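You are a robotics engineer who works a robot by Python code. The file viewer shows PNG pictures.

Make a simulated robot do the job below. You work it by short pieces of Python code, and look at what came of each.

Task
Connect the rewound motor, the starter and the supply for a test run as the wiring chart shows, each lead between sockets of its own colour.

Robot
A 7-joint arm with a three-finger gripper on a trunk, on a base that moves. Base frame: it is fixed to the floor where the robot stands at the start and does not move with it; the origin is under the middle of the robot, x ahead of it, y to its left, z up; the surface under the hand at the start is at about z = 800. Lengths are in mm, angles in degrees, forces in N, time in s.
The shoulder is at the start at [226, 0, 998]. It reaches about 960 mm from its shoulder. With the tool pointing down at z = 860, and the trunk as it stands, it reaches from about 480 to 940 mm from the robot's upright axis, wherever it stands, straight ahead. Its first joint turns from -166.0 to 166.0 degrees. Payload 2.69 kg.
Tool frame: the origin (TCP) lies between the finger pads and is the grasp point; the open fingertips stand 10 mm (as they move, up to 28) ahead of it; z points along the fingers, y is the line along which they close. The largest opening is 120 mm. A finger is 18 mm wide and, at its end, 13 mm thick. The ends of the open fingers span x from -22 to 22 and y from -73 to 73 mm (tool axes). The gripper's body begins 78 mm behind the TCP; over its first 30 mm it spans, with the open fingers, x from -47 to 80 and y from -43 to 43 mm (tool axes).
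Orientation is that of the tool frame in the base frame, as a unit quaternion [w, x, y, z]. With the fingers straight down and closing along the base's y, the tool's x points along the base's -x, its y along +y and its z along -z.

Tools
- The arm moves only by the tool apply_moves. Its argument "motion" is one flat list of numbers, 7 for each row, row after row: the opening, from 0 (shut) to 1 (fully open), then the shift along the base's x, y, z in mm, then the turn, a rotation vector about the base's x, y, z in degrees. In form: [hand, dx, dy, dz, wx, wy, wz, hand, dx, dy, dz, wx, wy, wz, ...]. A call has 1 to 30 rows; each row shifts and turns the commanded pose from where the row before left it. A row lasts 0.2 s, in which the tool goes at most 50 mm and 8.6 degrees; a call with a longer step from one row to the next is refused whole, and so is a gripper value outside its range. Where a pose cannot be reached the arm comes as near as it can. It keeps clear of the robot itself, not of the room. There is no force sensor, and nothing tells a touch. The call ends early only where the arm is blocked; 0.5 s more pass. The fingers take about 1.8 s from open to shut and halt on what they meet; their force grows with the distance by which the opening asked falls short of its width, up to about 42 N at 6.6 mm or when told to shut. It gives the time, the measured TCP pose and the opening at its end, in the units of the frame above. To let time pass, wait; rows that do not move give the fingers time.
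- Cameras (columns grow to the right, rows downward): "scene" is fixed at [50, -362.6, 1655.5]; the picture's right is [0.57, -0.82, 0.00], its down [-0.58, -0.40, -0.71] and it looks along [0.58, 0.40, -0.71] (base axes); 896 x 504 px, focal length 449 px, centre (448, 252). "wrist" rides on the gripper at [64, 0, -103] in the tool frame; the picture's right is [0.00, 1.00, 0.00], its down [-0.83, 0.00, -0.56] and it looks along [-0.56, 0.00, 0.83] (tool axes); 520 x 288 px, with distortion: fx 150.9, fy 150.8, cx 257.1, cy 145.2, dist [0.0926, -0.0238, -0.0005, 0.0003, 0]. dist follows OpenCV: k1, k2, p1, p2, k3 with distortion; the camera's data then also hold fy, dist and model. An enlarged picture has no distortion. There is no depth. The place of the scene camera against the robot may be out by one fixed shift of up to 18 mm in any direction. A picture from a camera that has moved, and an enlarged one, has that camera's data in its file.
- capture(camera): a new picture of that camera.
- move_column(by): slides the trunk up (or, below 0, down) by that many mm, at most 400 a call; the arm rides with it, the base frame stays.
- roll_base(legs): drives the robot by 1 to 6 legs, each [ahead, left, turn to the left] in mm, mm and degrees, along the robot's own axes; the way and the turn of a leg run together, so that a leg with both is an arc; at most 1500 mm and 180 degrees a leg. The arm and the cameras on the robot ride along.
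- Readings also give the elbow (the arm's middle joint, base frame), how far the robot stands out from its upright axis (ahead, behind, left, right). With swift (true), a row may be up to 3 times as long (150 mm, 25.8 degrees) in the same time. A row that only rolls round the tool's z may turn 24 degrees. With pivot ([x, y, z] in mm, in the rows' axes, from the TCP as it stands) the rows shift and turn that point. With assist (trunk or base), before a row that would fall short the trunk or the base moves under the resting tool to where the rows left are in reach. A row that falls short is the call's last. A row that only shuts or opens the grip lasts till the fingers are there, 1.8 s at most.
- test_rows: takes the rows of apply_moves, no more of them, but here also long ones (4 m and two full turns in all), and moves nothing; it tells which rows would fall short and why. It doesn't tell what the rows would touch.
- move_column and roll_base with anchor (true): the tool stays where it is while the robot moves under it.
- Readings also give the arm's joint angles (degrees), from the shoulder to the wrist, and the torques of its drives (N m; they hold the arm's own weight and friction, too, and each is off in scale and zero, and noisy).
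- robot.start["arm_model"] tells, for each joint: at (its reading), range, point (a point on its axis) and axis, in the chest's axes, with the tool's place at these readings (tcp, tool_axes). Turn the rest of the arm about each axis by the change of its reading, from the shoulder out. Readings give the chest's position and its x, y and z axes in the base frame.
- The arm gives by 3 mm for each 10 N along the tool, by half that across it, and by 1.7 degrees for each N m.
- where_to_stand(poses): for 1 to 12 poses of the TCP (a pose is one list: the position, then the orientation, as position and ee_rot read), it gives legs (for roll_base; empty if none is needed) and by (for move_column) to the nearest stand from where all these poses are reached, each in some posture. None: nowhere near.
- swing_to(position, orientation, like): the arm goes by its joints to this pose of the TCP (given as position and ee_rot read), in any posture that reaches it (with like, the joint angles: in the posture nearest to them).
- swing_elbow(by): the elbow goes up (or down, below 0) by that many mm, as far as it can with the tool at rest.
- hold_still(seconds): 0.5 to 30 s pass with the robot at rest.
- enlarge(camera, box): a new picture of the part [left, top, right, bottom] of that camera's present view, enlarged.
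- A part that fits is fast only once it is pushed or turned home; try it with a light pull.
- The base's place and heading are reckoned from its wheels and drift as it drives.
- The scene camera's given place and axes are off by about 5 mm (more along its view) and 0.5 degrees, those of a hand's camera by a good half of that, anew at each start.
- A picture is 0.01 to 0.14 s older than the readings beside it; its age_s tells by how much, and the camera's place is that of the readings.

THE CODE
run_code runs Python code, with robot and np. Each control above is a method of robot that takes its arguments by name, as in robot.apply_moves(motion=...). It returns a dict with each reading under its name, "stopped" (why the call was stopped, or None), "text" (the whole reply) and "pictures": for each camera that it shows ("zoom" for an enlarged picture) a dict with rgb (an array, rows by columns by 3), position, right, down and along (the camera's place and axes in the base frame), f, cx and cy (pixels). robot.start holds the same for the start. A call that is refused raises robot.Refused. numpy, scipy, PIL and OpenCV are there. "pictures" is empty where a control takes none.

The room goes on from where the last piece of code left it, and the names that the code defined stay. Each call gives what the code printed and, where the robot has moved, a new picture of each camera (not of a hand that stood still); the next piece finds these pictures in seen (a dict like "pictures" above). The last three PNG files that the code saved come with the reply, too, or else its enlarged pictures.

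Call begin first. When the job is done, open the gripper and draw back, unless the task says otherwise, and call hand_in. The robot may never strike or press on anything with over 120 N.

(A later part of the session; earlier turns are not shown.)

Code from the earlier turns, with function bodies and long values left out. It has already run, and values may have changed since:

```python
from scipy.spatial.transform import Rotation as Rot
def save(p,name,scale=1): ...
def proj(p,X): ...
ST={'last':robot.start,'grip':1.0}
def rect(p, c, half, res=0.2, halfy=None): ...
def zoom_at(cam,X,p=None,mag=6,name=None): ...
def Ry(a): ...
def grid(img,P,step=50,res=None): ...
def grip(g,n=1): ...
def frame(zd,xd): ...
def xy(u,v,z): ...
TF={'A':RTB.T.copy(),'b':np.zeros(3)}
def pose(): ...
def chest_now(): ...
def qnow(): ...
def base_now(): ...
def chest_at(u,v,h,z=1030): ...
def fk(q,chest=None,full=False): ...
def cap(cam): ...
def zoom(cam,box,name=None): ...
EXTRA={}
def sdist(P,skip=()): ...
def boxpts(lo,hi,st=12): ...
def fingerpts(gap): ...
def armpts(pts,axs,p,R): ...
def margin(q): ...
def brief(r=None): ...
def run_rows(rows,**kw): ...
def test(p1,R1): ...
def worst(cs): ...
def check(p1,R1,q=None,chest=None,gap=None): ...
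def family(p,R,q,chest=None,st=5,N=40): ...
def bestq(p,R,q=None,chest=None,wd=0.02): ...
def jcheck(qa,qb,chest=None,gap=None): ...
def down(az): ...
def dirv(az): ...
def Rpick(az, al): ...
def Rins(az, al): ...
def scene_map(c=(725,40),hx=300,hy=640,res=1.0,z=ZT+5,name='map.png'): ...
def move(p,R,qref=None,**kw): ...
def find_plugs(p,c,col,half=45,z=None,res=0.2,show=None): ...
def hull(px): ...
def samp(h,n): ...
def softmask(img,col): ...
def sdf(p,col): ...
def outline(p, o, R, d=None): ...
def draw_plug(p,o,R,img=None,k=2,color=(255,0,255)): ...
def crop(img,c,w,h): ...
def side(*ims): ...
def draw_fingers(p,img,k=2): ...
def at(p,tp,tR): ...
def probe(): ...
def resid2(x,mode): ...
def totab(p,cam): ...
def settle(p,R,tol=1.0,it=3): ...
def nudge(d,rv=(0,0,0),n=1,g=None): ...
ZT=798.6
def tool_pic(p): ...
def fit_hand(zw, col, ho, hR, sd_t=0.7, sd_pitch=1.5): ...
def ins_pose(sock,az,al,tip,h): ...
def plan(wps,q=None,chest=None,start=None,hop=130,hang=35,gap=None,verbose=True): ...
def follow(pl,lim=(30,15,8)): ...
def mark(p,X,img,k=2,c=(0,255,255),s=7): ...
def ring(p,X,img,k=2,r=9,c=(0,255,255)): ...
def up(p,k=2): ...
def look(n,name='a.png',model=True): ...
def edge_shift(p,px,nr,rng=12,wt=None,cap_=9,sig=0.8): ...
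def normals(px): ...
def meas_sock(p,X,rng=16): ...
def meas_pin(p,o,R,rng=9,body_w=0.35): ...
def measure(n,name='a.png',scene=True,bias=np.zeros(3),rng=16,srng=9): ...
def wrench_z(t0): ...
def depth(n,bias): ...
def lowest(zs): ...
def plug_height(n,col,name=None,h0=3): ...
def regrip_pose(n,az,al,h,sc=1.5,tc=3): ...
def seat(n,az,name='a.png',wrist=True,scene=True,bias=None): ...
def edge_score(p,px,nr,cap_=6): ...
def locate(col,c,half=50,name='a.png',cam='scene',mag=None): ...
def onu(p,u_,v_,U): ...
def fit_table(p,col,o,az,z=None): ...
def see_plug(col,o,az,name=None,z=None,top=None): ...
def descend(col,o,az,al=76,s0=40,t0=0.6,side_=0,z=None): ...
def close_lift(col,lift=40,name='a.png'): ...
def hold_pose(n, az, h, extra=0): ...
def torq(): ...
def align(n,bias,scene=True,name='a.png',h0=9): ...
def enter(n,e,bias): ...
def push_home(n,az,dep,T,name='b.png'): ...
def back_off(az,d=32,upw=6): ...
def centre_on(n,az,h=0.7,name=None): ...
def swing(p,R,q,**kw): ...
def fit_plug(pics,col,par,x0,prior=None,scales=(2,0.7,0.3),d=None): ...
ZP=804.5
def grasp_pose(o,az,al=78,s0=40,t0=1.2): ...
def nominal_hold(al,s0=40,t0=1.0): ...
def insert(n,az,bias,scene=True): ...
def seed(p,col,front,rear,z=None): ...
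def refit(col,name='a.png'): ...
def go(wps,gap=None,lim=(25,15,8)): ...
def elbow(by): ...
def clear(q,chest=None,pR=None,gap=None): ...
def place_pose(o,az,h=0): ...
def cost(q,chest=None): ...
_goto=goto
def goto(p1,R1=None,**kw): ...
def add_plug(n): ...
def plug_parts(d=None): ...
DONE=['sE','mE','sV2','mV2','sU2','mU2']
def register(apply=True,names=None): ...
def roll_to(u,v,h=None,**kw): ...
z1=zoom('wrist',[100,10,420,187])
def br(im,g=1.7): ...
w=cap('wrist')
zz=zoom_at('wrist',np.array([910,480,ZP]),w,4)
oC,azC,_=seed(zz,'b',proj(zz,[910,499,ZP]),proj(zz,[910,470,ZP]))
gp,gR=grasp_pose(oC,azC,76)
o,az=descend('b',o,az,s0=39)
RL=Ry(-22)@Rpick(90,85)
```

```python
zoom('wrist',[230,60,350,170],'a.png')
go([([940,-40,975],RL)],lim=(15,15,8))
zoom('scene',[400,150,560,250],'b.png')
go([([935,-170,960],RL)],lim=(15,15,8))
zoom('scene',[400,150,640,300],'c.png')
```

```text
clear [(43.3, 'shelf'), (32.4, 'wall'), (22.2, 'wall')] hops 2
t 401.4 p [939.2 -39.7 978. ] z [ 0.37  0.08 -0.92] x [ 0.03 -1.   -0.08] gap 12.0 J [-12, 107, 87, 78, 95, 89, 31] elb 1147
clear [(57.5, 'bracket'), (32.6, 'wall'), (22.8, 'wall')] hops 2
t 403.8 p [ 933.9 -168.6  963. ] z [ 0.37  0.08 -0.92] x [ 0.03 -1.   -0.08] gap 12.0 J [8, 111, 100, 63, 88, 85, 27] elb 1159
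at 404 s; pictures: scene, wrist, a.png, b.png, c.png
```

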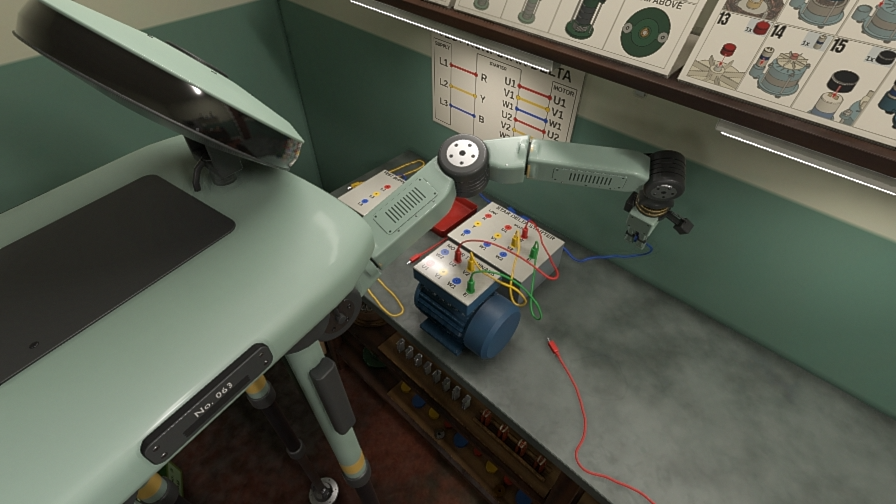

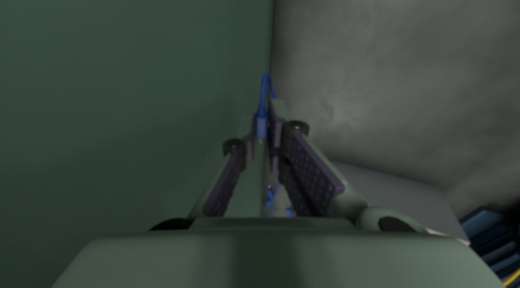

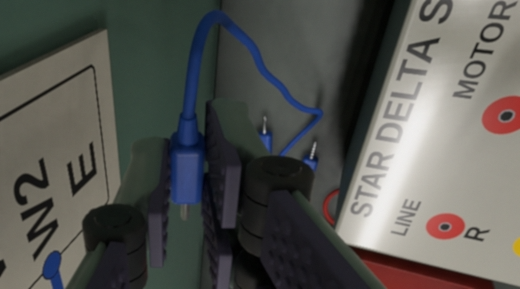

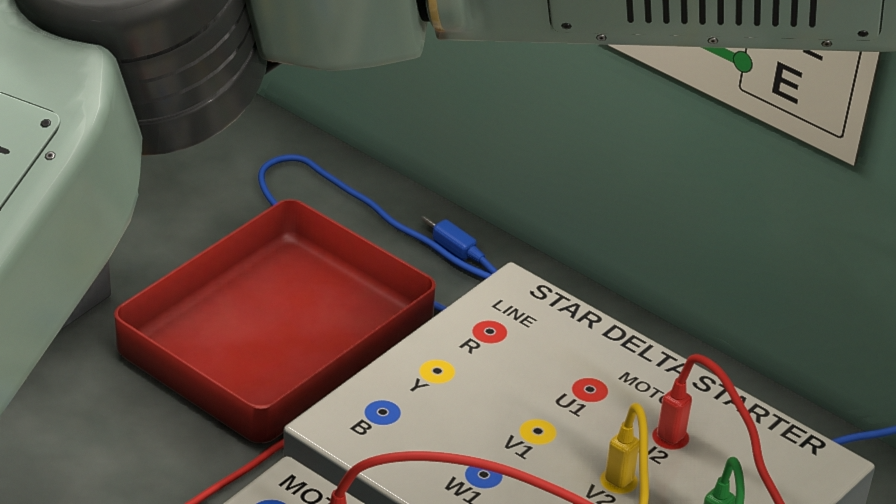

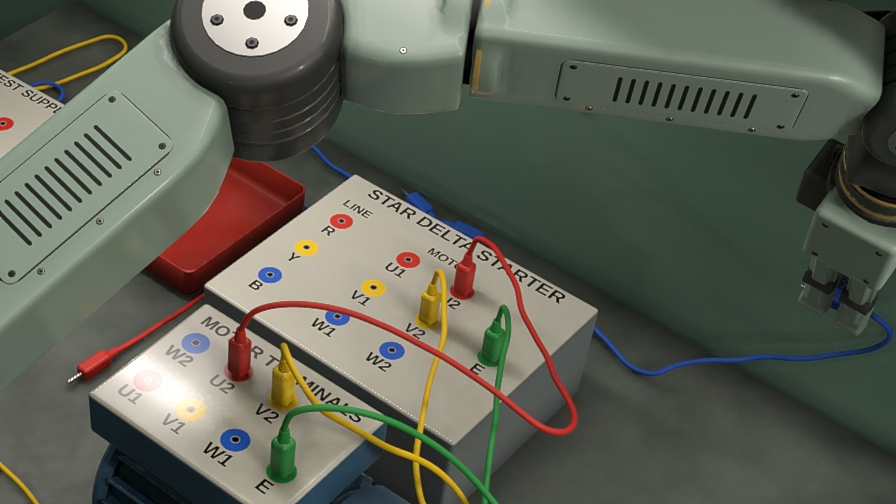

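```python
go([([900,-280,1030],Ry(-18)@Rins(-90,25))],lim=(15,15,8))
zoom('scene',[440,160,660,300],'a.png')
go([([850,-370,1100],Ry(-10)@Rins(-90,55))],lim=(15,15,8))
zoom('scene',[440,160,660,300],'b.png')
```

```text
clear [(34.3, 'shelf'), (44.6, 'wall'), (36.2, 'wall')] hops 2
t 406.6 p [ 899.7 -280.1 1034.9] z [ 0.28 -0.42 -0.86] x [-0.13 -0.91  0.4 ] gap 12.0 J [7, 108, 85, 62, 80, 72, 30] elb 1152
clear [(30.9, 'shelf'), (65.5, 'wall'), (70.4, 'wall')] hops 1
t 407.8 p [ 849.2 -370.7 1101.9] z [ 0.1  -0.82 -0.57] x [-0.14 -0.58  0.8 ] gap 12.0 J [5, 107, 84, 66, 58, 50, 35] elb 1148
at 409 s; pictures: scene, wrist, a.png, b.png
```

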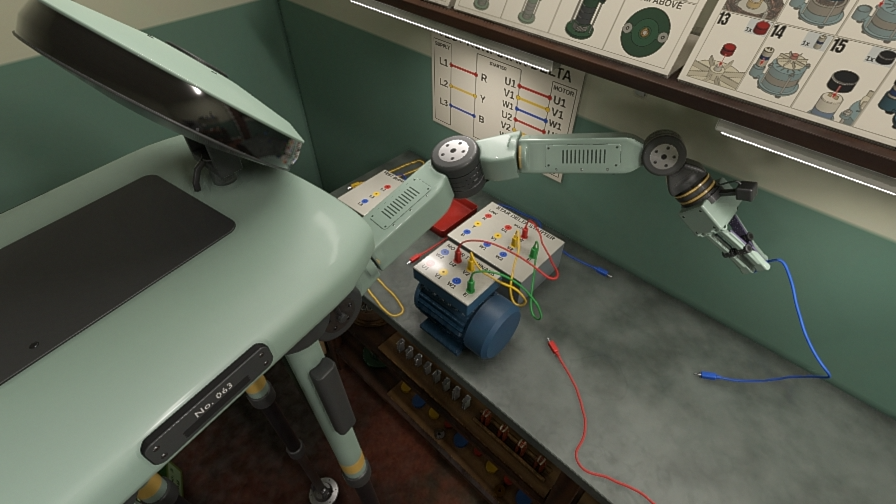

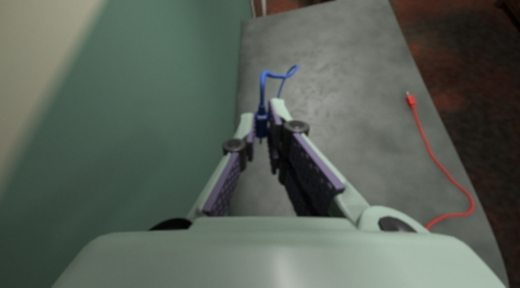

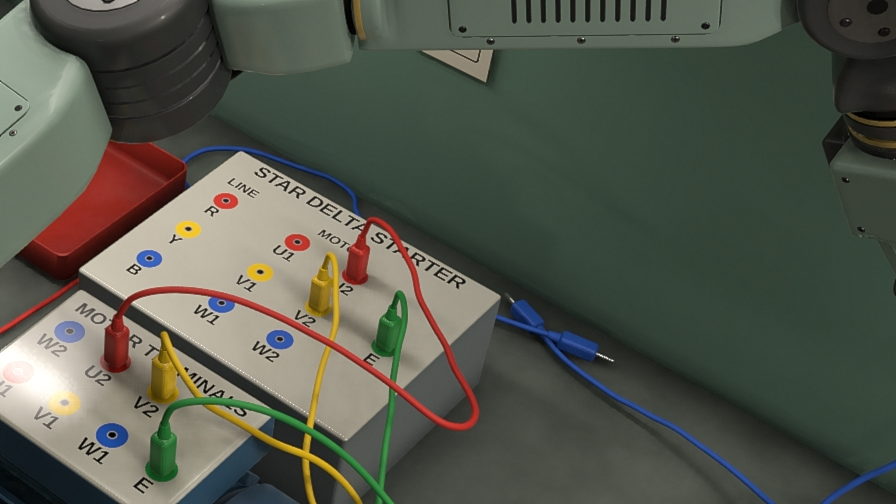

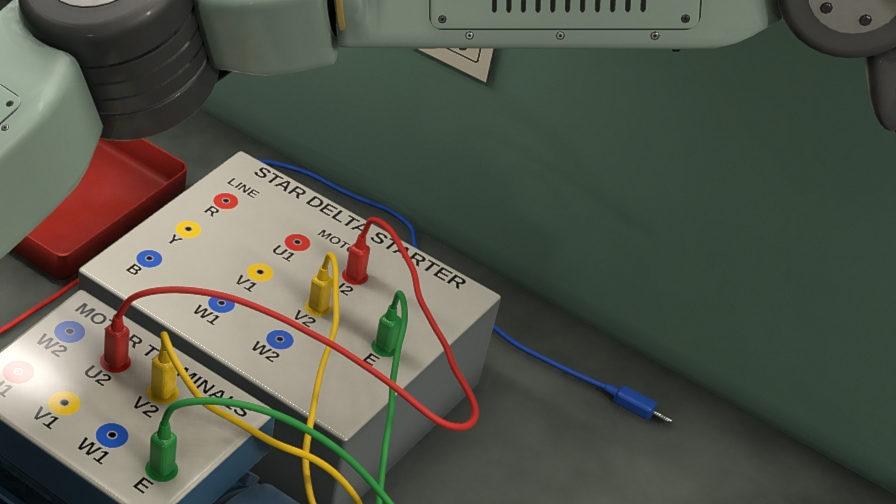

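```python
TF['b']=TF['b']+np.array([1.5,-1.0,0])
p,R=hold_pose('sW2',-90,22,0.7)
go([([760,-220,1080],Rins(-90,55)),([745,-40,1070],Rins(-90,65)),([742,85,1040],Rins(-90,72)),(p+[0,0,30],R),(p,R)])
refit('b','a.png')
e,bias=measure('sW2','b.png',bias=np.array([0.3,1.5,-1.5]),rng=26,srng=14)
```

```text
clear [(32.1, 'shelf'), (37.1, 'starter'), (22.6, 'psV2')] hops 7
t 418.5 p [739.7  82.8 948. ] z [-0.   -0.97 -0.25] x [-0.   -0.25  0.97] gap 12.0 J [-67, 101, 101, 112, 1, 54, 98] elb 1094
hold [-16.7   0.1  32.2] dx [-0.5  0.5 -0.   0.6  0.4  0.5] q 0.78 pin [-0.43  0.05] 0.6 alpha 75.6 yaw 0.5
tip-sock [-0.23  1.2  21.35] bias [-0.21  1.14 -0.25] scores 0.6 0.55 res [-0.06  0.04]
at 419 s; pictures: scene, wrist, a.png, b.png
```

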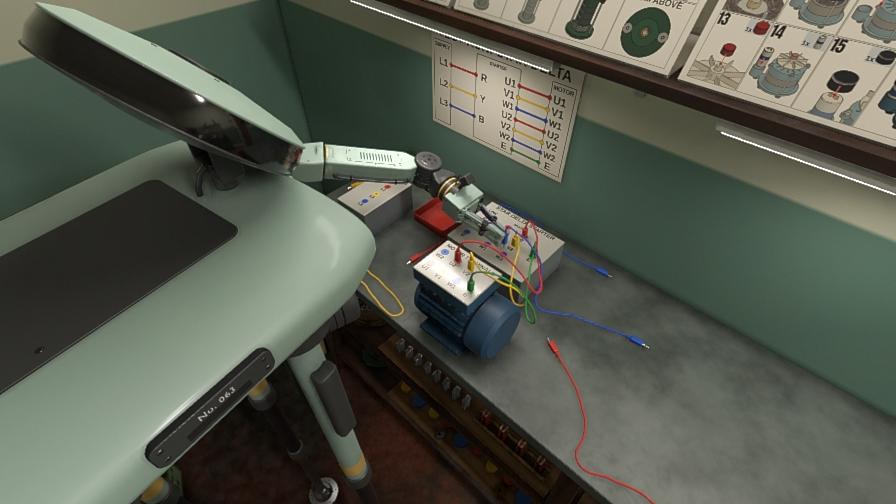

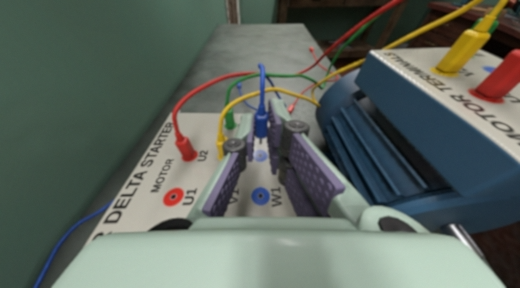

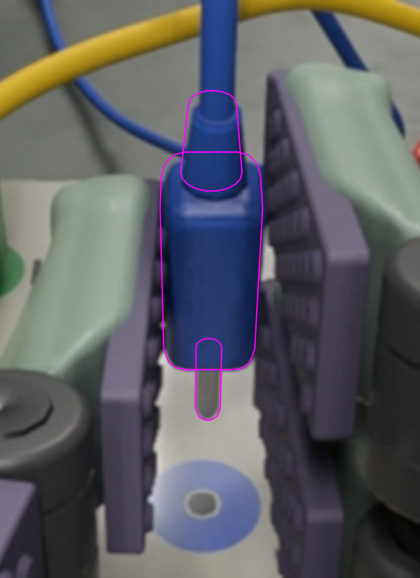

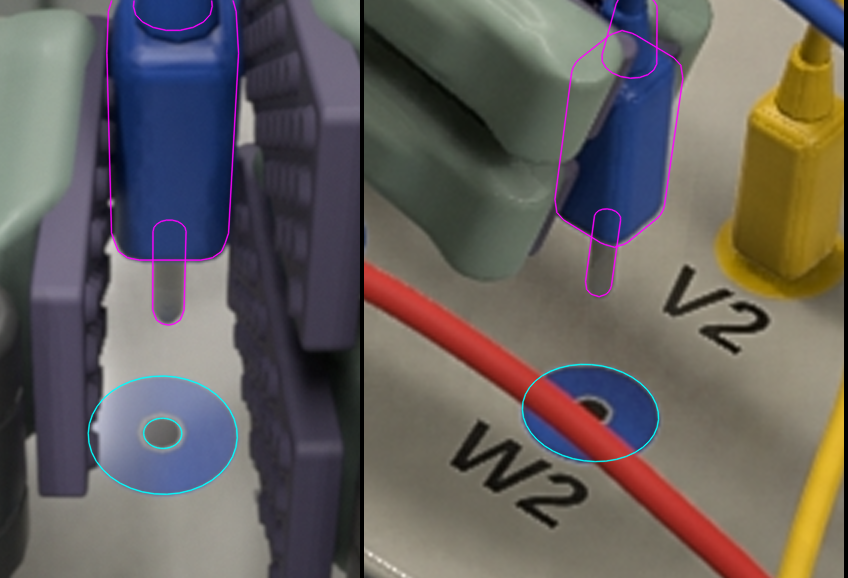

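```python
def insert(n,az,bias,scene=True):
    e,bias=align(n,bias,scene,name='a.png')
    dep,T=enter(n,e,bias)
    push_home(n,az,dep,T,None)
    back_off(az);seat(n,az,'b.png');add_plug(n);DONE.append(n);return bias
bias=insert('sW2',-90,bias)
nudge([0,10,85],n=3)
c=locate('b',[790,-280],70,'c.png',mag=4)
```

```text
tip-sock [-0.22  1.21 21.37] bias [-0.2   1.14 -0.22] scores 0.59 0.56 res [-0.05  0.02]
tip-sock [-0.67 -0.76  9.  ] bias [ 2.4  -0.26 -1.9 ] scores 0.54 0.29 res [-0.1  0. ]
tip-sock [-0.08  0.36  5.93] bias [ 0.85  1.16 -0.89] scores 0.41 0.31 res [-0.05  0.06]
enter (cmd,depth,N) [(3.5, 3.8, 1.8), (6.0, 4.1, 3.8), (8.5, 7.3, 3.2), (11.0, 8.1, 6.2), (13.5, 8.7, 11.7)] dmax 8.4
regrip [ 0.  -7.9  6.7] gap 11.9 push (cmd,moved,N) [(2.5, 0.1, 4.5), (5.0, -0.4, 7.5), (7.5, 2.8, 7.5), (10.0, 3.6, 13.5), (12.5, 3.7, 19.6), (15.0, 3.8, 24.7), (17.5, 3.9, 29.1)]
sW2 scene h 0.0 0.66 ring [-0.1  0.6] 0.56
sW2 wrist h 0.25 0.79 ring [ 0.1 -8.2] 0.56
[ 797.2 -296.9  804.5] -84.8 0.95
at 434 s; pictures: scene, wrist, a.png, b.png, c.png
```

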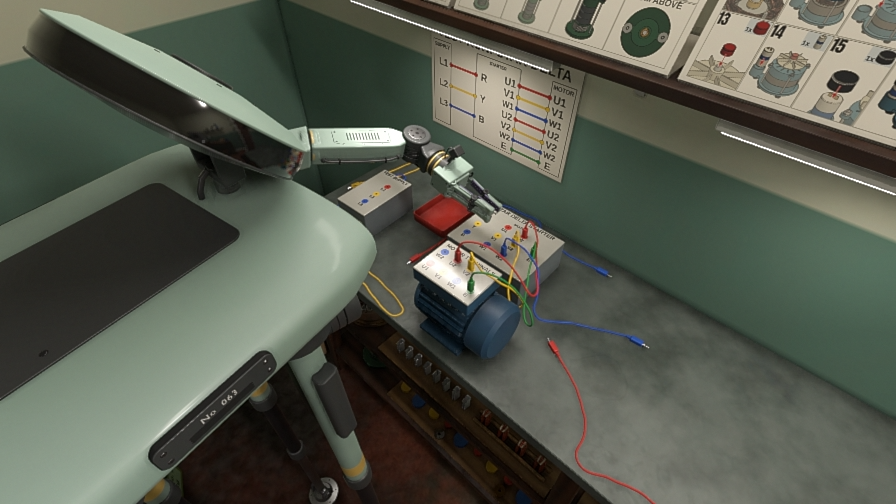

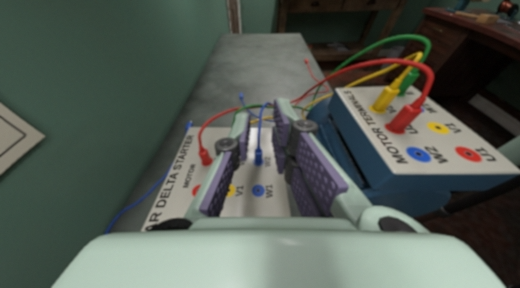

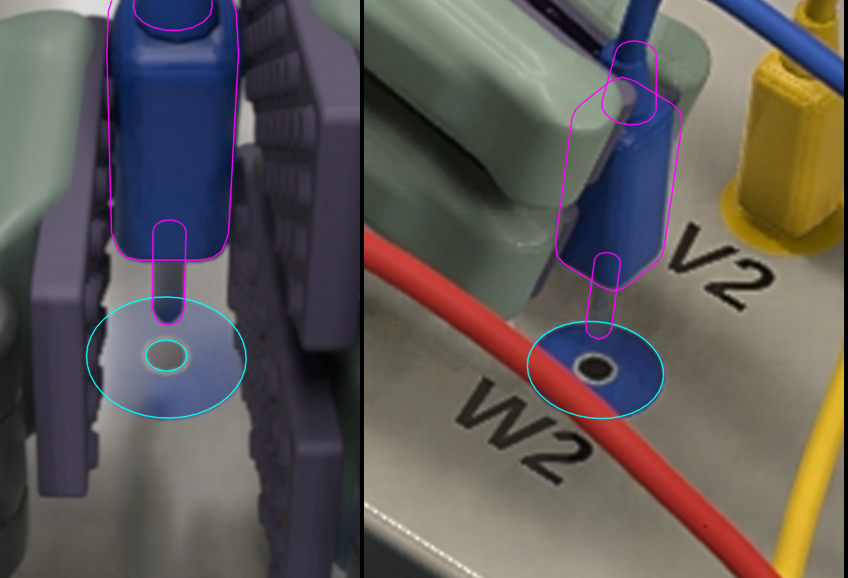

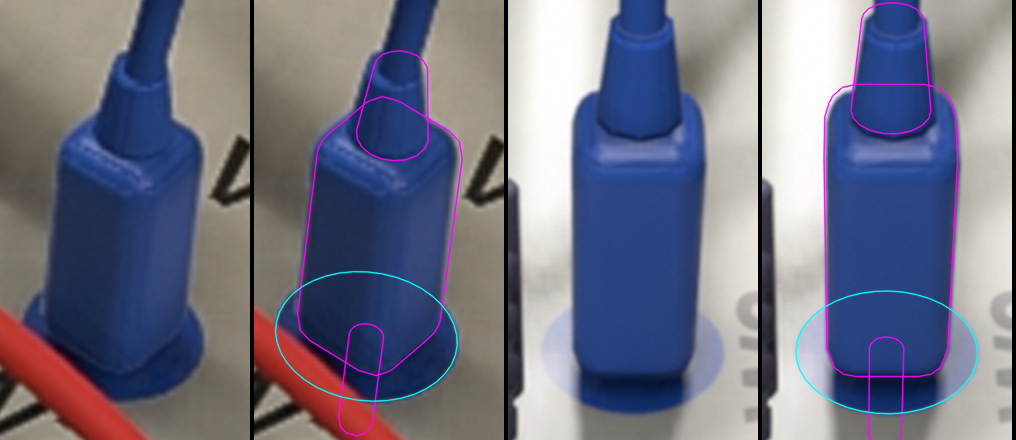

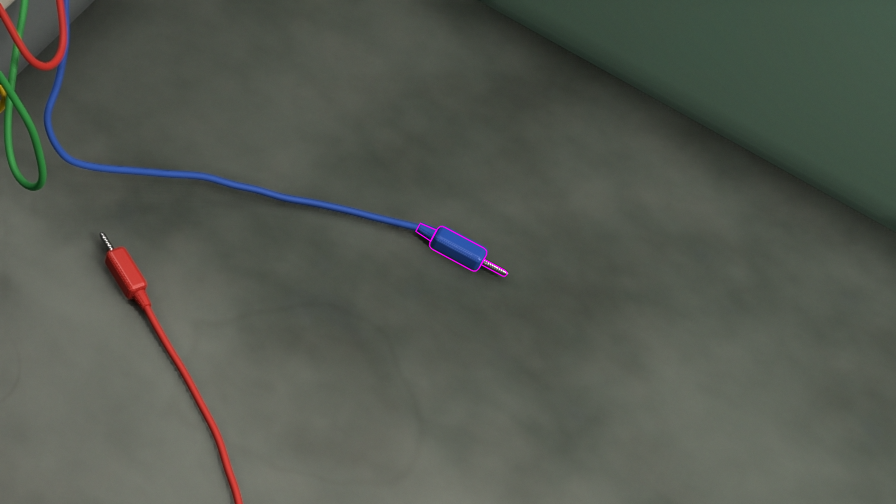

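```python
o,az,_=c[0];az=az%360;gp,gR=grasp_pose(o,az,76);grip(26/120)
W1=([740,70,1065],Rins(-90,60));W2=([740,-130,1050],Rins(-90,48))
pl=plan([W1,W2,([770,-260,975],Rpick(120,85)),([790,-265,940],Rpick(200,80)),(gp-gR[:,2]*45,gR),(gp,gR)])
```

```text
[ 740.   70. 1065.] [-65, 102, 75, 109, 25, 63, 59] [(76.6, 'shelf'), (88.7, 'motor'), (49.9, 'psW2')] elb [ 444.  470. 1111.]
[ 740.  -30. 1058.] [-52, 104, 74, 112, 37, 56, 43] [(66.0, 'shelf'), (107.5, 'arch'), (86.6, 'psW2')] elb [ 509.  430. 1125.]
[ 740. -130. 1050.] [-35, 103, 72, 109, 53, 57, 24] [(57.6, 'shelf'), (108.5, 'arch'), (92.6, 'motor')] elb [ 585.  360. 1120.]
[ 755. -195. 1012.] [-11, 107, 76, 94, 70, 81, -4] [(36.9, 'shelf'), (113.4, 'arch'), (111.1, 'motor')] elb [ 643.  227. 1141.]
[ 770. -260.  975.] [19, 112, 95, 60, 68, 101, -11] [(40.0, 'shelf'), (151.6, 'wall'), (146.3, 'table')] elb [ 632.   48. 1157.]
[ 777. -262.  963.] [20, 113, 102, 56, 60, 98, -33] [(49.1, 'arch'), (113.7, 'wall'), (135.2, 'table')] elb [ 628.   42. 1162.]
[ 783. -263.  952.] [20, 113, 104, 55, 56, 96, -58] [(48.2, 'arch'), (95.4, 'wall'), (122.9, 'table')] elb [ 631.   45. 1157.]
[ 790. -265.  940.] [18, 113, 107, 56, 52, 91, -83] [(48.3, 'arch'), (87.6, 'wall'), (110.6, 'table')] elb [ 634.   54. 1156.]
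[ 791. -264.  919.] [12, 111, 104, 64, 54, 83, -110] [(50.3, 'arch'), (88.4, 'wall'), (89.0, 'table')] elb [ 644.   86. 1150.]
[ 793. -262.  897.] [9, 113, 107, 73, 54, 72, -136] [(54.9, 'pmU2'), (107.8, 'wall'), (67.3, 'table')] elb [ 643.  108. 1160.]
[ 794. -261.  876.] [6, 114, 108, 80, 59, 65, -165] [(66.5, 'pmU2'), (134.0, 'wall'), (45.5, 'table')] elb [ 644.  122. 1162.]
[ 795. -272.  832.] [10, 113, 115, 79, 57, 59, -164] [(60.0, 'pmU2'), (103.0, 'table'), (1.8, 'table')] elb [ 645.  103. 1154.]
at 434 s; pictures: scene, wrist
```

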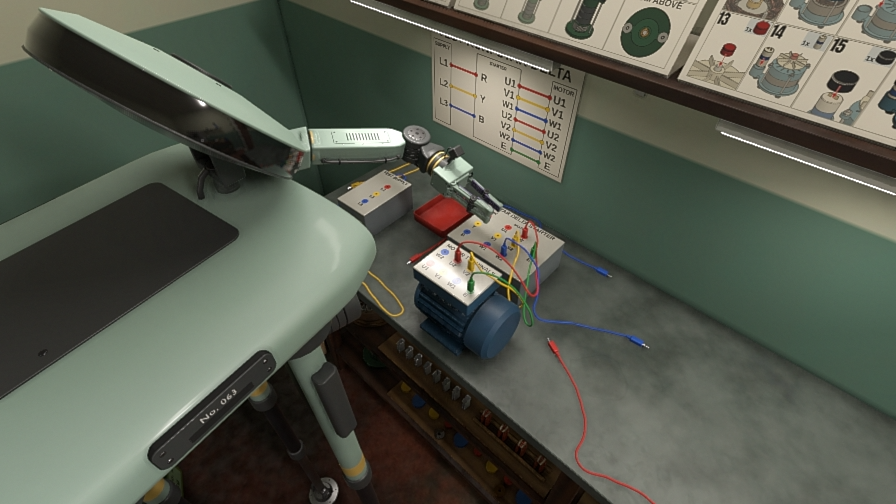

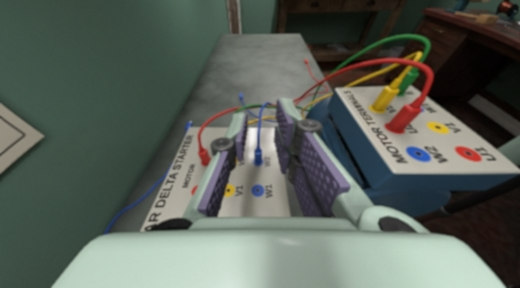

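```python
gp2,gR2=grasp_pose(o,252,76)
go([W1,W2,([770,-260,975],Rpick(120,85)),([790,-265,940],Rpick(200,80)),(gp2-gR2[:,2]*50,gR2)])
gp,gR=grasp_pose(o,az,76);goto(gp-gR[:,2]*45,gR)
o,az,ql=see_plug('b',o,az,'a.png')
if ql>0.8:
    o,az=descend('b',o,az,s0=39);close_lift('b',name='b.png')
```

```text
clear [(36.9, 'shelf'), (87.5, 'wall'), (49.9, 'psW2')] hops 10
t 446.8 p [ 807.6 -260.9  879.9] z [-0.08 -0.23 -0.97] x [ 0.3   0.92 -0.24] gap 25.8 J [9, 111, 108, 70, 54, 71, -135] elb 1149
t 448.0 p [ 795.9 -261.2  876.2] z [ 0.02 -0.24 -0.97] x [-0.09  0.97 -0.24] gap 25.8 J [8, 117, 113, 79, 54, 61, -163] elb 1180
plug [ 799.7 -297.7  804.5] 275.7 roll 2 q 0.93
plug [ 798.8 -299.3  804.5] 275.1 roll 1 q 0.94
plug [ 798.8 -298.5  804.5] 274.7 roll 0 q 0.94
left [ 0.2 -0.4 -0.8]
hold [-16.2   0.3  32.1] dx [-1.   0.5 -0.1  0.   0.2  0.8] q 0.88 pin [-0.25  0.05] 0.49 alpha 75.9 yaw 0.8
gap 12.3 12.3
at 452 s; pictures: scene, wrist, a.png, b.png
```

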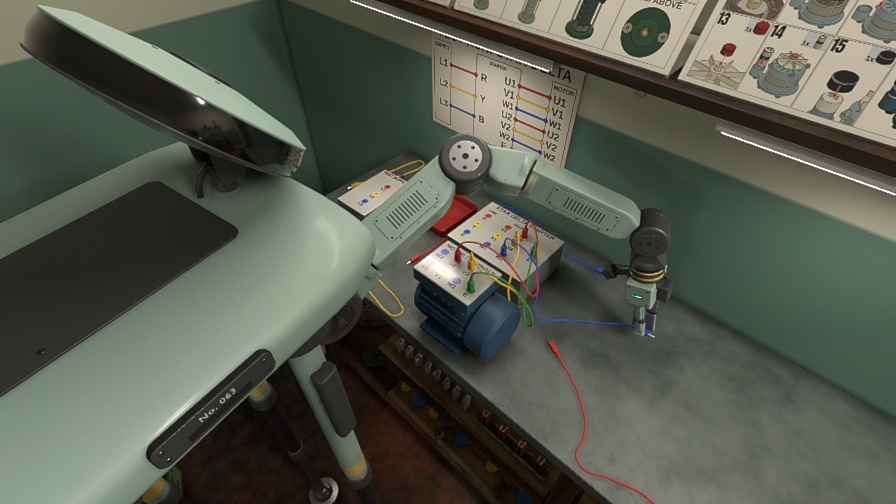

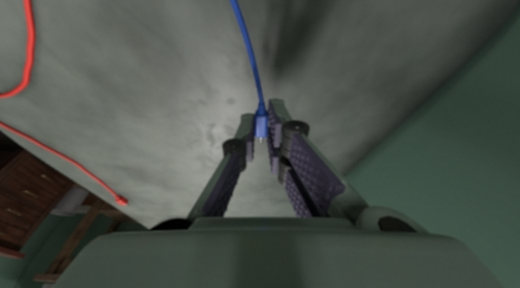

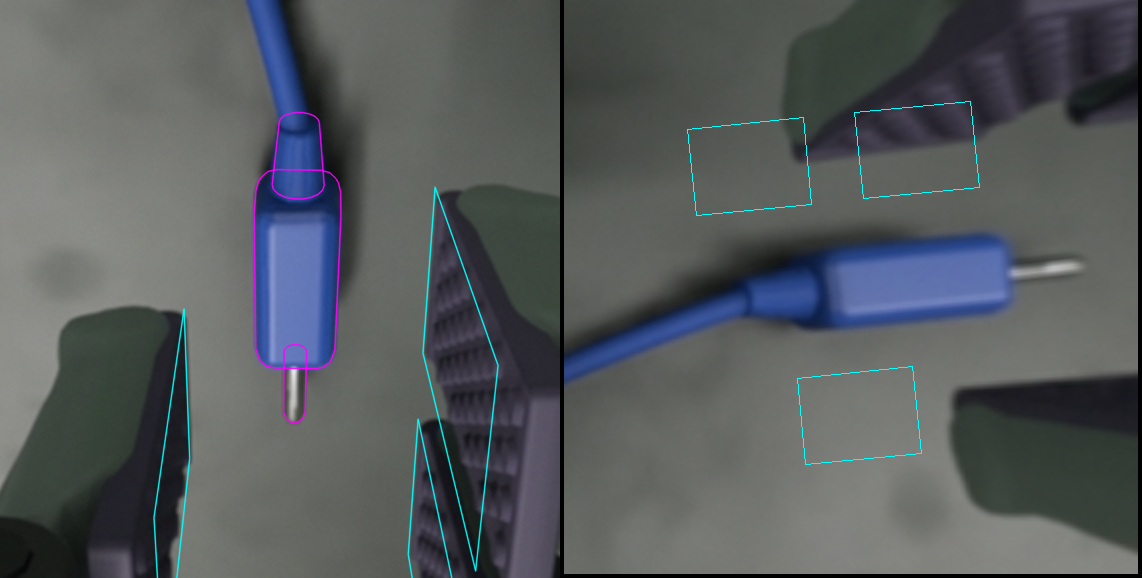

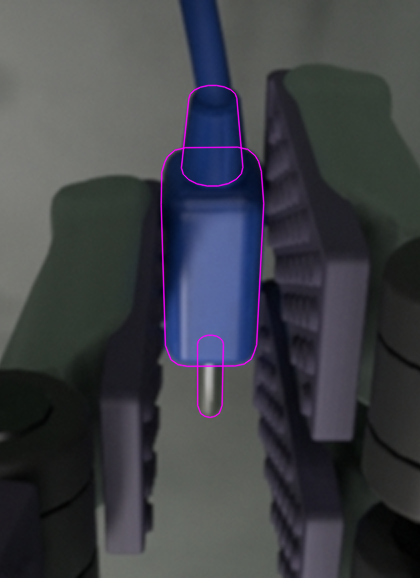

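```python
goto([785,-225,925],Rpick(245,80))
p,R=hold_pose('mW2',-90,22,0.7)
go([([770,-185,970],Rpick(170,82)),([750,-160,1010],Rins(-90,15)),([735,-70,1060],Rins(-90,48)),([700,110,1090],Rins(-90,68)),(p+[20,5,35],R),(p,R)])
refit('b',None)
e,bias=measure('mW2','b.png',bias=np.array([0.3,1.5,-1.5]),rng=26,srng=14)
```

```text
t 453.8 p [ 784.8 -222.6  925.3] z [-0.07 -0.15 -0.99] x [ 0.42  0.89 -0.17] gap 12.3 J [3, 112, 98, 77, 60, 81, -134] elb 1156
clear [(30.1, 'shelf'), (96.8, 'shelf'), (27.2, 'pmU2')] hops 11
t 468.0 p [ 589.2  133.4 1032.9] z [-0.   -0.97 -0.26] x [-0.01 -0.26  0.97] gap 11.9 J [-95, 95, 80, 131, 9, 64, 78] elb 1060
hold [-15.9  -0.1  31.6] dx [-1.7  0.9  0.   0.   0.1  2.3] q 0.55 pin [-1.08  0.47] 0.48 alpha 75.9 yaw 2.3
tip-sock [ 0.59  1.85 20.47] bias [ 0.63  0.42 -1.78] scores 0.71 0.45 res [-0.17  0.06]
at 468 s; pictures: scene, wrist, b.png
```

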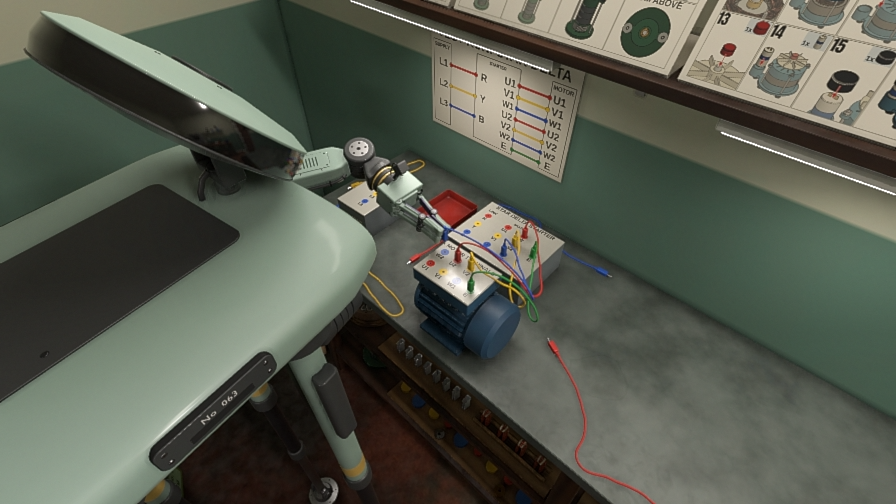

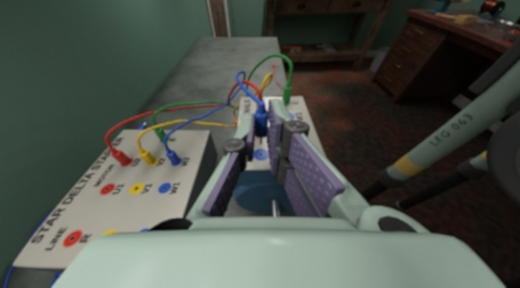

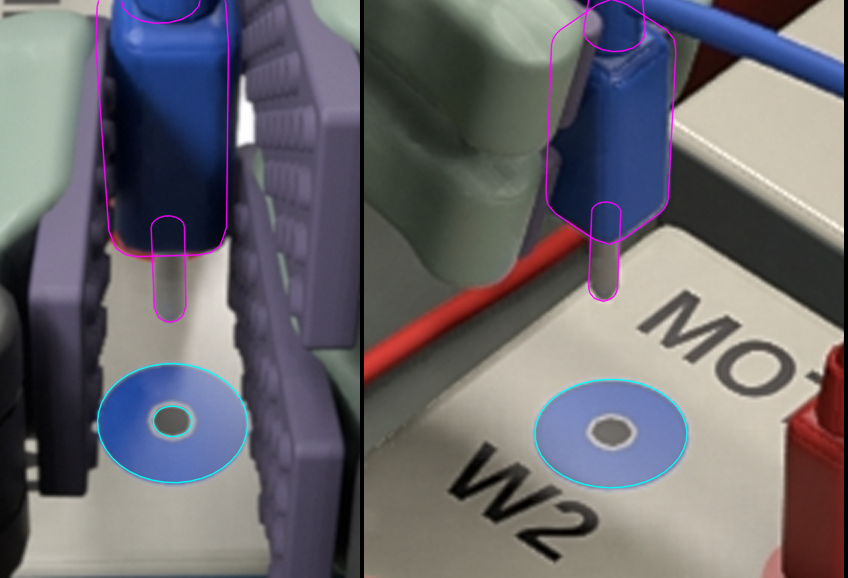

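```python
def softmask(img,col):
    f=img.astype(float)+4;R_,G,B=f[...,0],f[...,1],f[...,2]
    if col=='r': s=(R_-np.maximum(G,B));th=0.28
    elif col=='g': s=(G-np.maximum(R_,B));th=0.28
    elif col=='b': s=np.minimum(B-R_,(B-G)*1.6);th=0.40
    else: s=(np.minimum(R_,G*1.25)-B);th=0.38
    return (s/f.max(2)>th)&(s>(14 if col!='y' else 28))
refit('b',None)
bias=insert('mW2',-90,bias)
nudge([30,10,50],n=3)
zoom('scene',[430,195,620,340],'c.png')
```

```text
hold [-15.9  -0.   31.6] dx [-1.7  0.6  0.   0.3  0.2  1.3] q 0.81 pin [-0.61  0.47] 0.48 alpha 75.8 yaw 1.3
tip-sock [ 0.74  1.93 20.66] bias [ 0.67  0.58 -1.55] scores 0.7 0.47 res [-0.18  0.09]
tip-sock [-0.32 -0.43  9.09] bias [ 0.58  1.51 -0.88] scores 0.55 0.64 res [-0.13  0.09]
tip-sock [-0.57 -0.47  5.13] bias [ 0.14  1.21 -1.39] scores 0.48 0.63 res [-0.08  0.03]
enter (cmd,depth,N) [(3.5, 2.4, 2.7), (6.0, 4.8, 3.8), (8.5, 8.0, 4.0)] dmax 7.5
regrip [ 0.  -7.5  7.6] gap 11.9 push (cmd,moved,N) [(2.5, 0.5, 5.0), (5.0, 2.7, 9.9), (7.5, 5.2, 8.1), (10.0, 7.6, 10.6), (12.5, 7.7, 19.5), (15.0, 7.8, 25.8), (17.5, 7.2, 32.3)]
mW2 scene h 0.0 0.67 ring [0.2 0.8] 0.77
mW2 wrist h -0.25 0.65 ring [ 6.4 -2. ] 0.61
at 482 s; pictures: scene, wrist, a.png, b.png, c.png
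```

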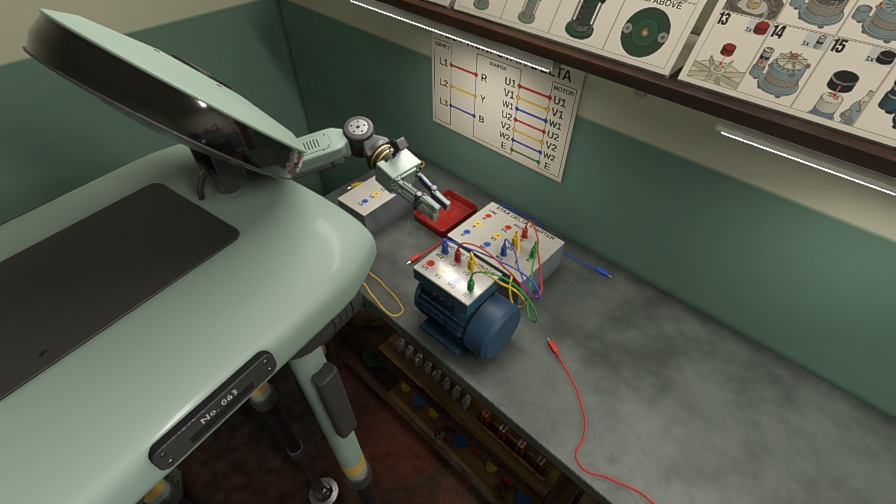

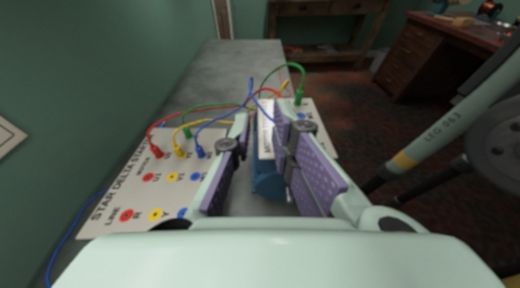

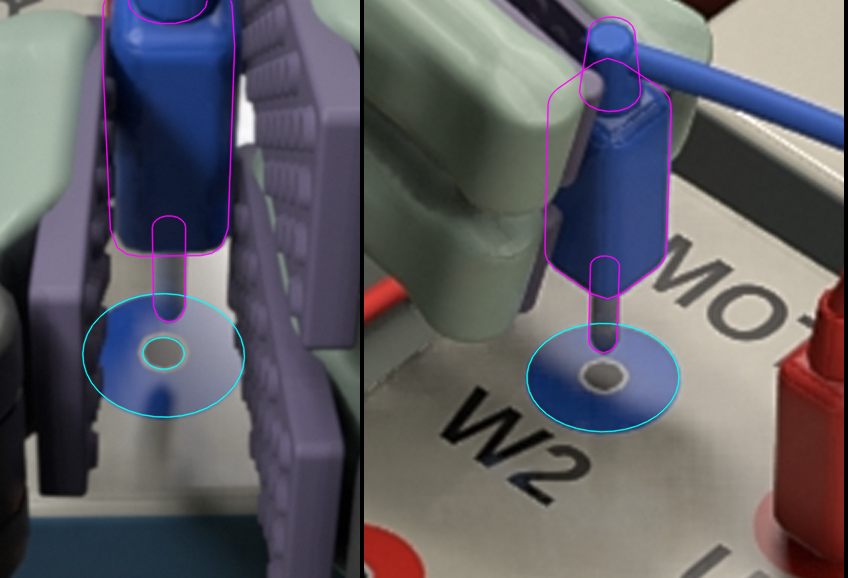

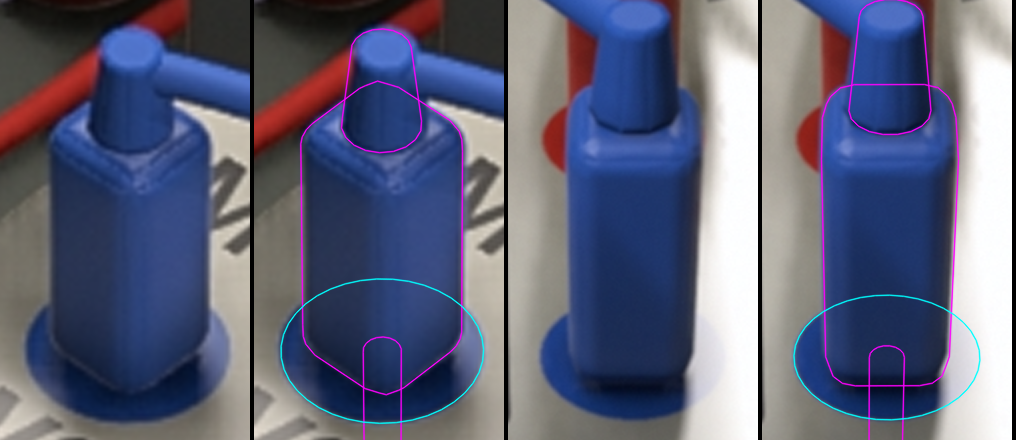

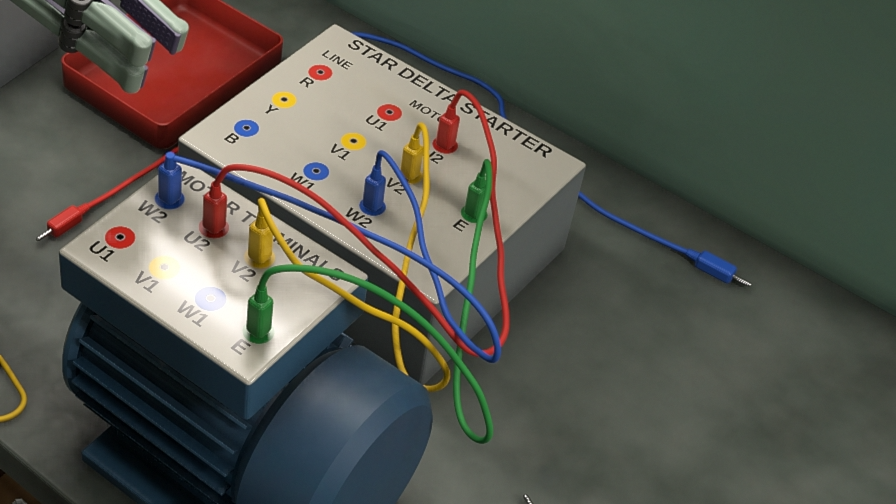

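```python
EXTRA['arch']=([535,-30,973],[602,115,1028])
c=locate('b',[935,-140],50,'c.png',mag=6)
grip(60/120)
go([([740,150,1060],Rins(-90,55)),([880,150,1010],Ry(-20)@Rins(-90,20))])
w=cap('wrist');z1=zoom('wrist',[130,0,390,210]);im,P_=rect(z1,[925,100,ZT+3],70,0.5,280);save(grid(br(im,1.3),P_),'a.png')
```

```text
[ 931.3 -136.8  804.5] -87.6 0.94
clear [(45.3, 'shelf'), (85.3, 'wall'), (30.0, 'arch')] hops 3
t 486.8 p [ 880.1  150.3 1008.8] z [ 0.32 -0.34 -0.88] x [-0.12 -0.94  0.32] gap 59.8 J [-48, 96, 66, 95, 80, 85, 52] elb 1071
at 487 s; pictures: scene, wrist, c.png, a.png
```

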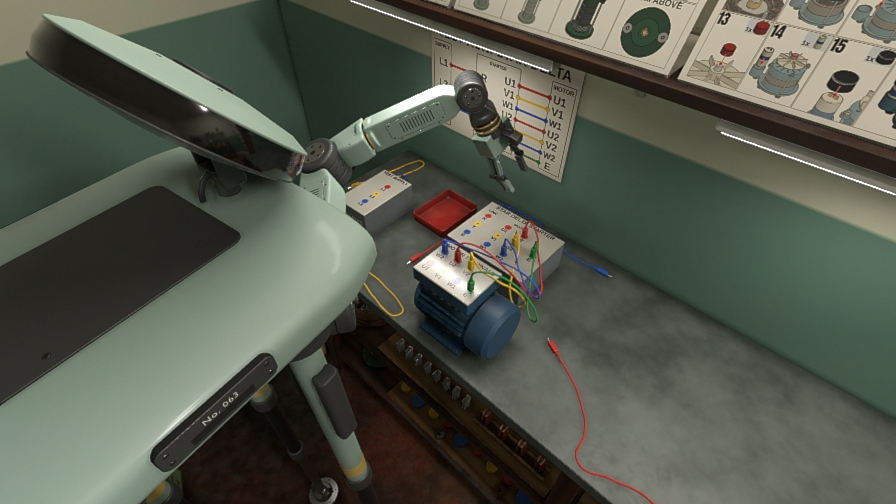

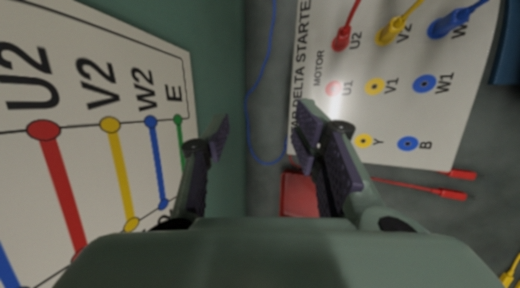

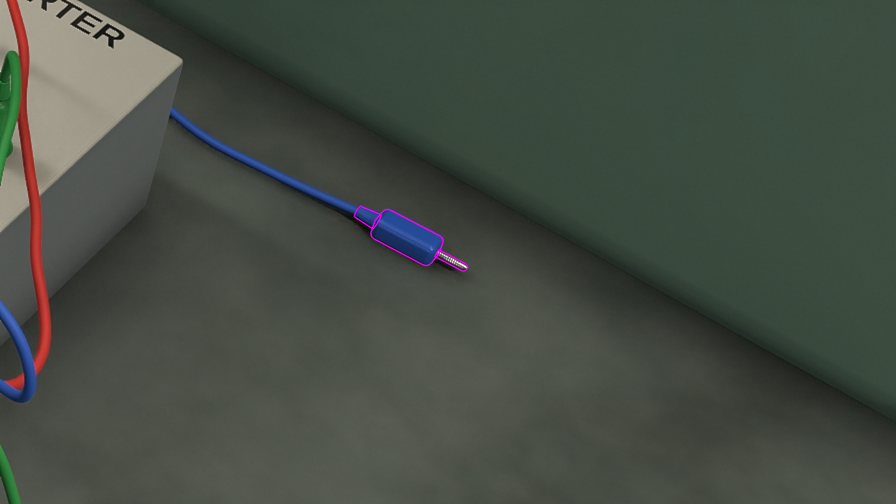

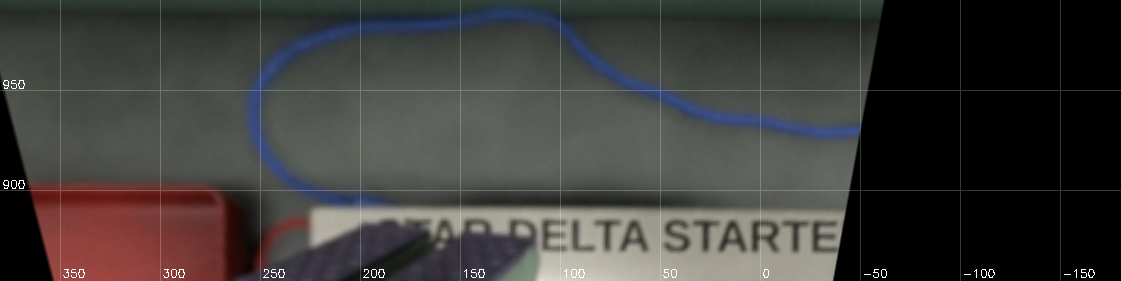

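```python
ST['lean']=0
def grasp_pose(o,az,al=78,s0=40,t0=1.2):
    R=Rpick(az,al);C=np.array([o[0],o[1],o[2]-5.9+t0])-dirv(az)*s0;p=C-R@[22,0,28]
    if ST['lean']:
        Q=Rot.from_rotvec(dirv(az)*ST['lean'],degrees=True).as_matrix();p=np.array(o)+Q@(p-o);R=Q@R
    return p,R
def nominal_hold(al,s0=40,t0=1.0):
    l=ST['lean'];ST['lean']=0;gp,gR=grasp_pose(np.array([0,0,5.9]),0,al,s0,t0);ST['lean']=l;return gR.T@(np.array([0,0,5.9])-gp),gR.T
o,az,_=c[0];az%=360;ST['lean']=5
gp,gR=grasp_pose(o,az,76,39,0.2);print(gR[:,2]);grip(22/120)
pl=plan([([870,-60,1030],Ry(-18)@Rins(-90,20)),([850,-160,980],Ry(-10)@Rpick(130,85)),([860,-150,950],Ry(-10)@Rpick(215,85)),(gp-gR[:,2]*45,gR),(gp,gR)])
```

```text
[ 0.09 -0.24 -0.97]
[ 875.   46. 1020.] [-36, 96, 65, 96, 84, 87, 39] [(38.3, 'shelf'), (84.8, 'wall'), (49.7, 'psU2')] elb [ 585.  372. 1076.]
[ 870.  -60. 1030.] [-24, 100, 68, 91, 85, 86, 30] [(26.4, 'shelf'), (88.1, 'wall'), (54.5, 'psU2')] elb [ 624.  303. 1100.]
[ 860. -110. 1005.] [-12, 110, 80, 84, 82, 89, 5] [(28.0, 'shelf'), (94.4, 'wall'), (85.0, 'wall')] elb [ 636.  230. 1150.]
[ 850. -160.  980.] [4, 111, 89, 68, 79, 99, -15] [(38.3, 'shelf'), (78.2, 'wall'), (94.0, 'wall')] elb [ 646.  134. 1152.]
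[ 853. -157.  970.] [3, 113, 95, 69, 72, 94, -41] [(39.4, 'arch'), (54.9, 'wall'), (106.6, 'wall')] elb [ 641.  141. 1163.]
[ 857. -153.  960.] [1, 111, 92, 70, 74, 93, -70] [(40.9, 'arch'), (49.9, 'wall'), (101.4, 'wall')] elb [ 647.  154. 1149.]
[ 860. -150.  950.] [-2, 111, 93, 73, 73, 88, -98] [(41.3, 'arch'), (49.2, 'wall'), (89.6, 'wall')] elb [ 646.  168. 1150.]
[ 892. -126.  912.] [-5, 113, 103, 71, 63, 76, -118] [(46.2, 'arch'), (46.3, 'wall'), (55.3, 'wall')] elb [ 642.  185. 1156.]
[ 924. -102.  875.] [-8, 110, 106, 71, 61, 68, -140] [(26.7, 'wall'), (24.3, 'wall'), (30.3, 'wall')] elb [ 646.  208. 1136.]
[ 928. -113.  831.] [-4, 111, 117, 70, 54, 60, -138] [(22.8, 'wall'), (20.1, 'wall'), (1.8, 'table')] elb [ 648.  185. 1139.]
at 488 s; pictures: scene, wrist
```

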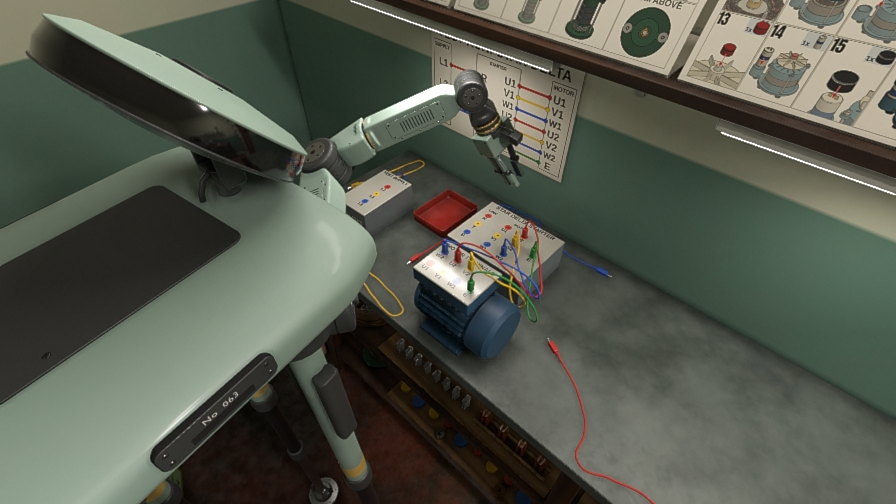

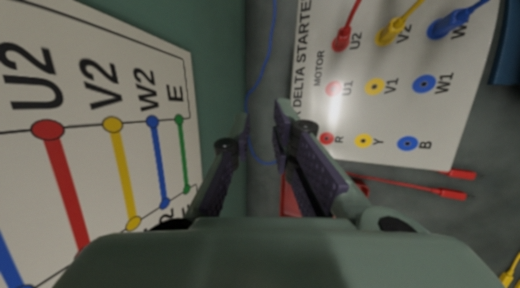

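```python
def goto(p1,R1=None,**kw):
    R_=pose()[1] if R1 is None else R1
    w,_,_,_=check(p1,R_)
    if w[0][0]<25 and w[0][1] in EXTRA and qnow()[1]<113: elbow(30)
    if w[0][1]=='wall': kw.setdefault('lim',(12,5,-1))
    return _goto(p1,R1,**kw)
follow(pl[:-1],lim=(15,15,8))
o,az,ql=see_plug('b',o,az,'a.png')
if ql>0.8:
    o,az=descend('b',o,az,s0=39.5,t0=0.2);close_lift('b',name='b.png')
ST['lean']=0
```

```text
t 498.1 p [ 923.6 -102.3  873.5] z [ 0.09 -0.24 -0.97] x [-0.02  0.97 -0.24] gap 21.8 J [-8, 109, 105, 70, 62, 69, -141] elb 1134
plug [ 932.5 -138.4  804.5] 271.9 roll 0 q 0.93
plug [ 932.2 -138.7  804.5] 272.1 roll 0 q 0.94
plug [ 933.2 -138.7  804.5] 272.1 roll 2 q 0.9
left [ 0.1  1.1 -0.9]
hold [-17.8  -0.4  32.1] dx [-0.1 -0.  -0.2 -0.8  0.3 -0.5] q 0.76 pin [-0.32  0.18] 0.43 alpha 75.8 yaw -0.5
gap 12.7 12.7
at 503 s; pictures: scene, wrist, a.png, b.png
```

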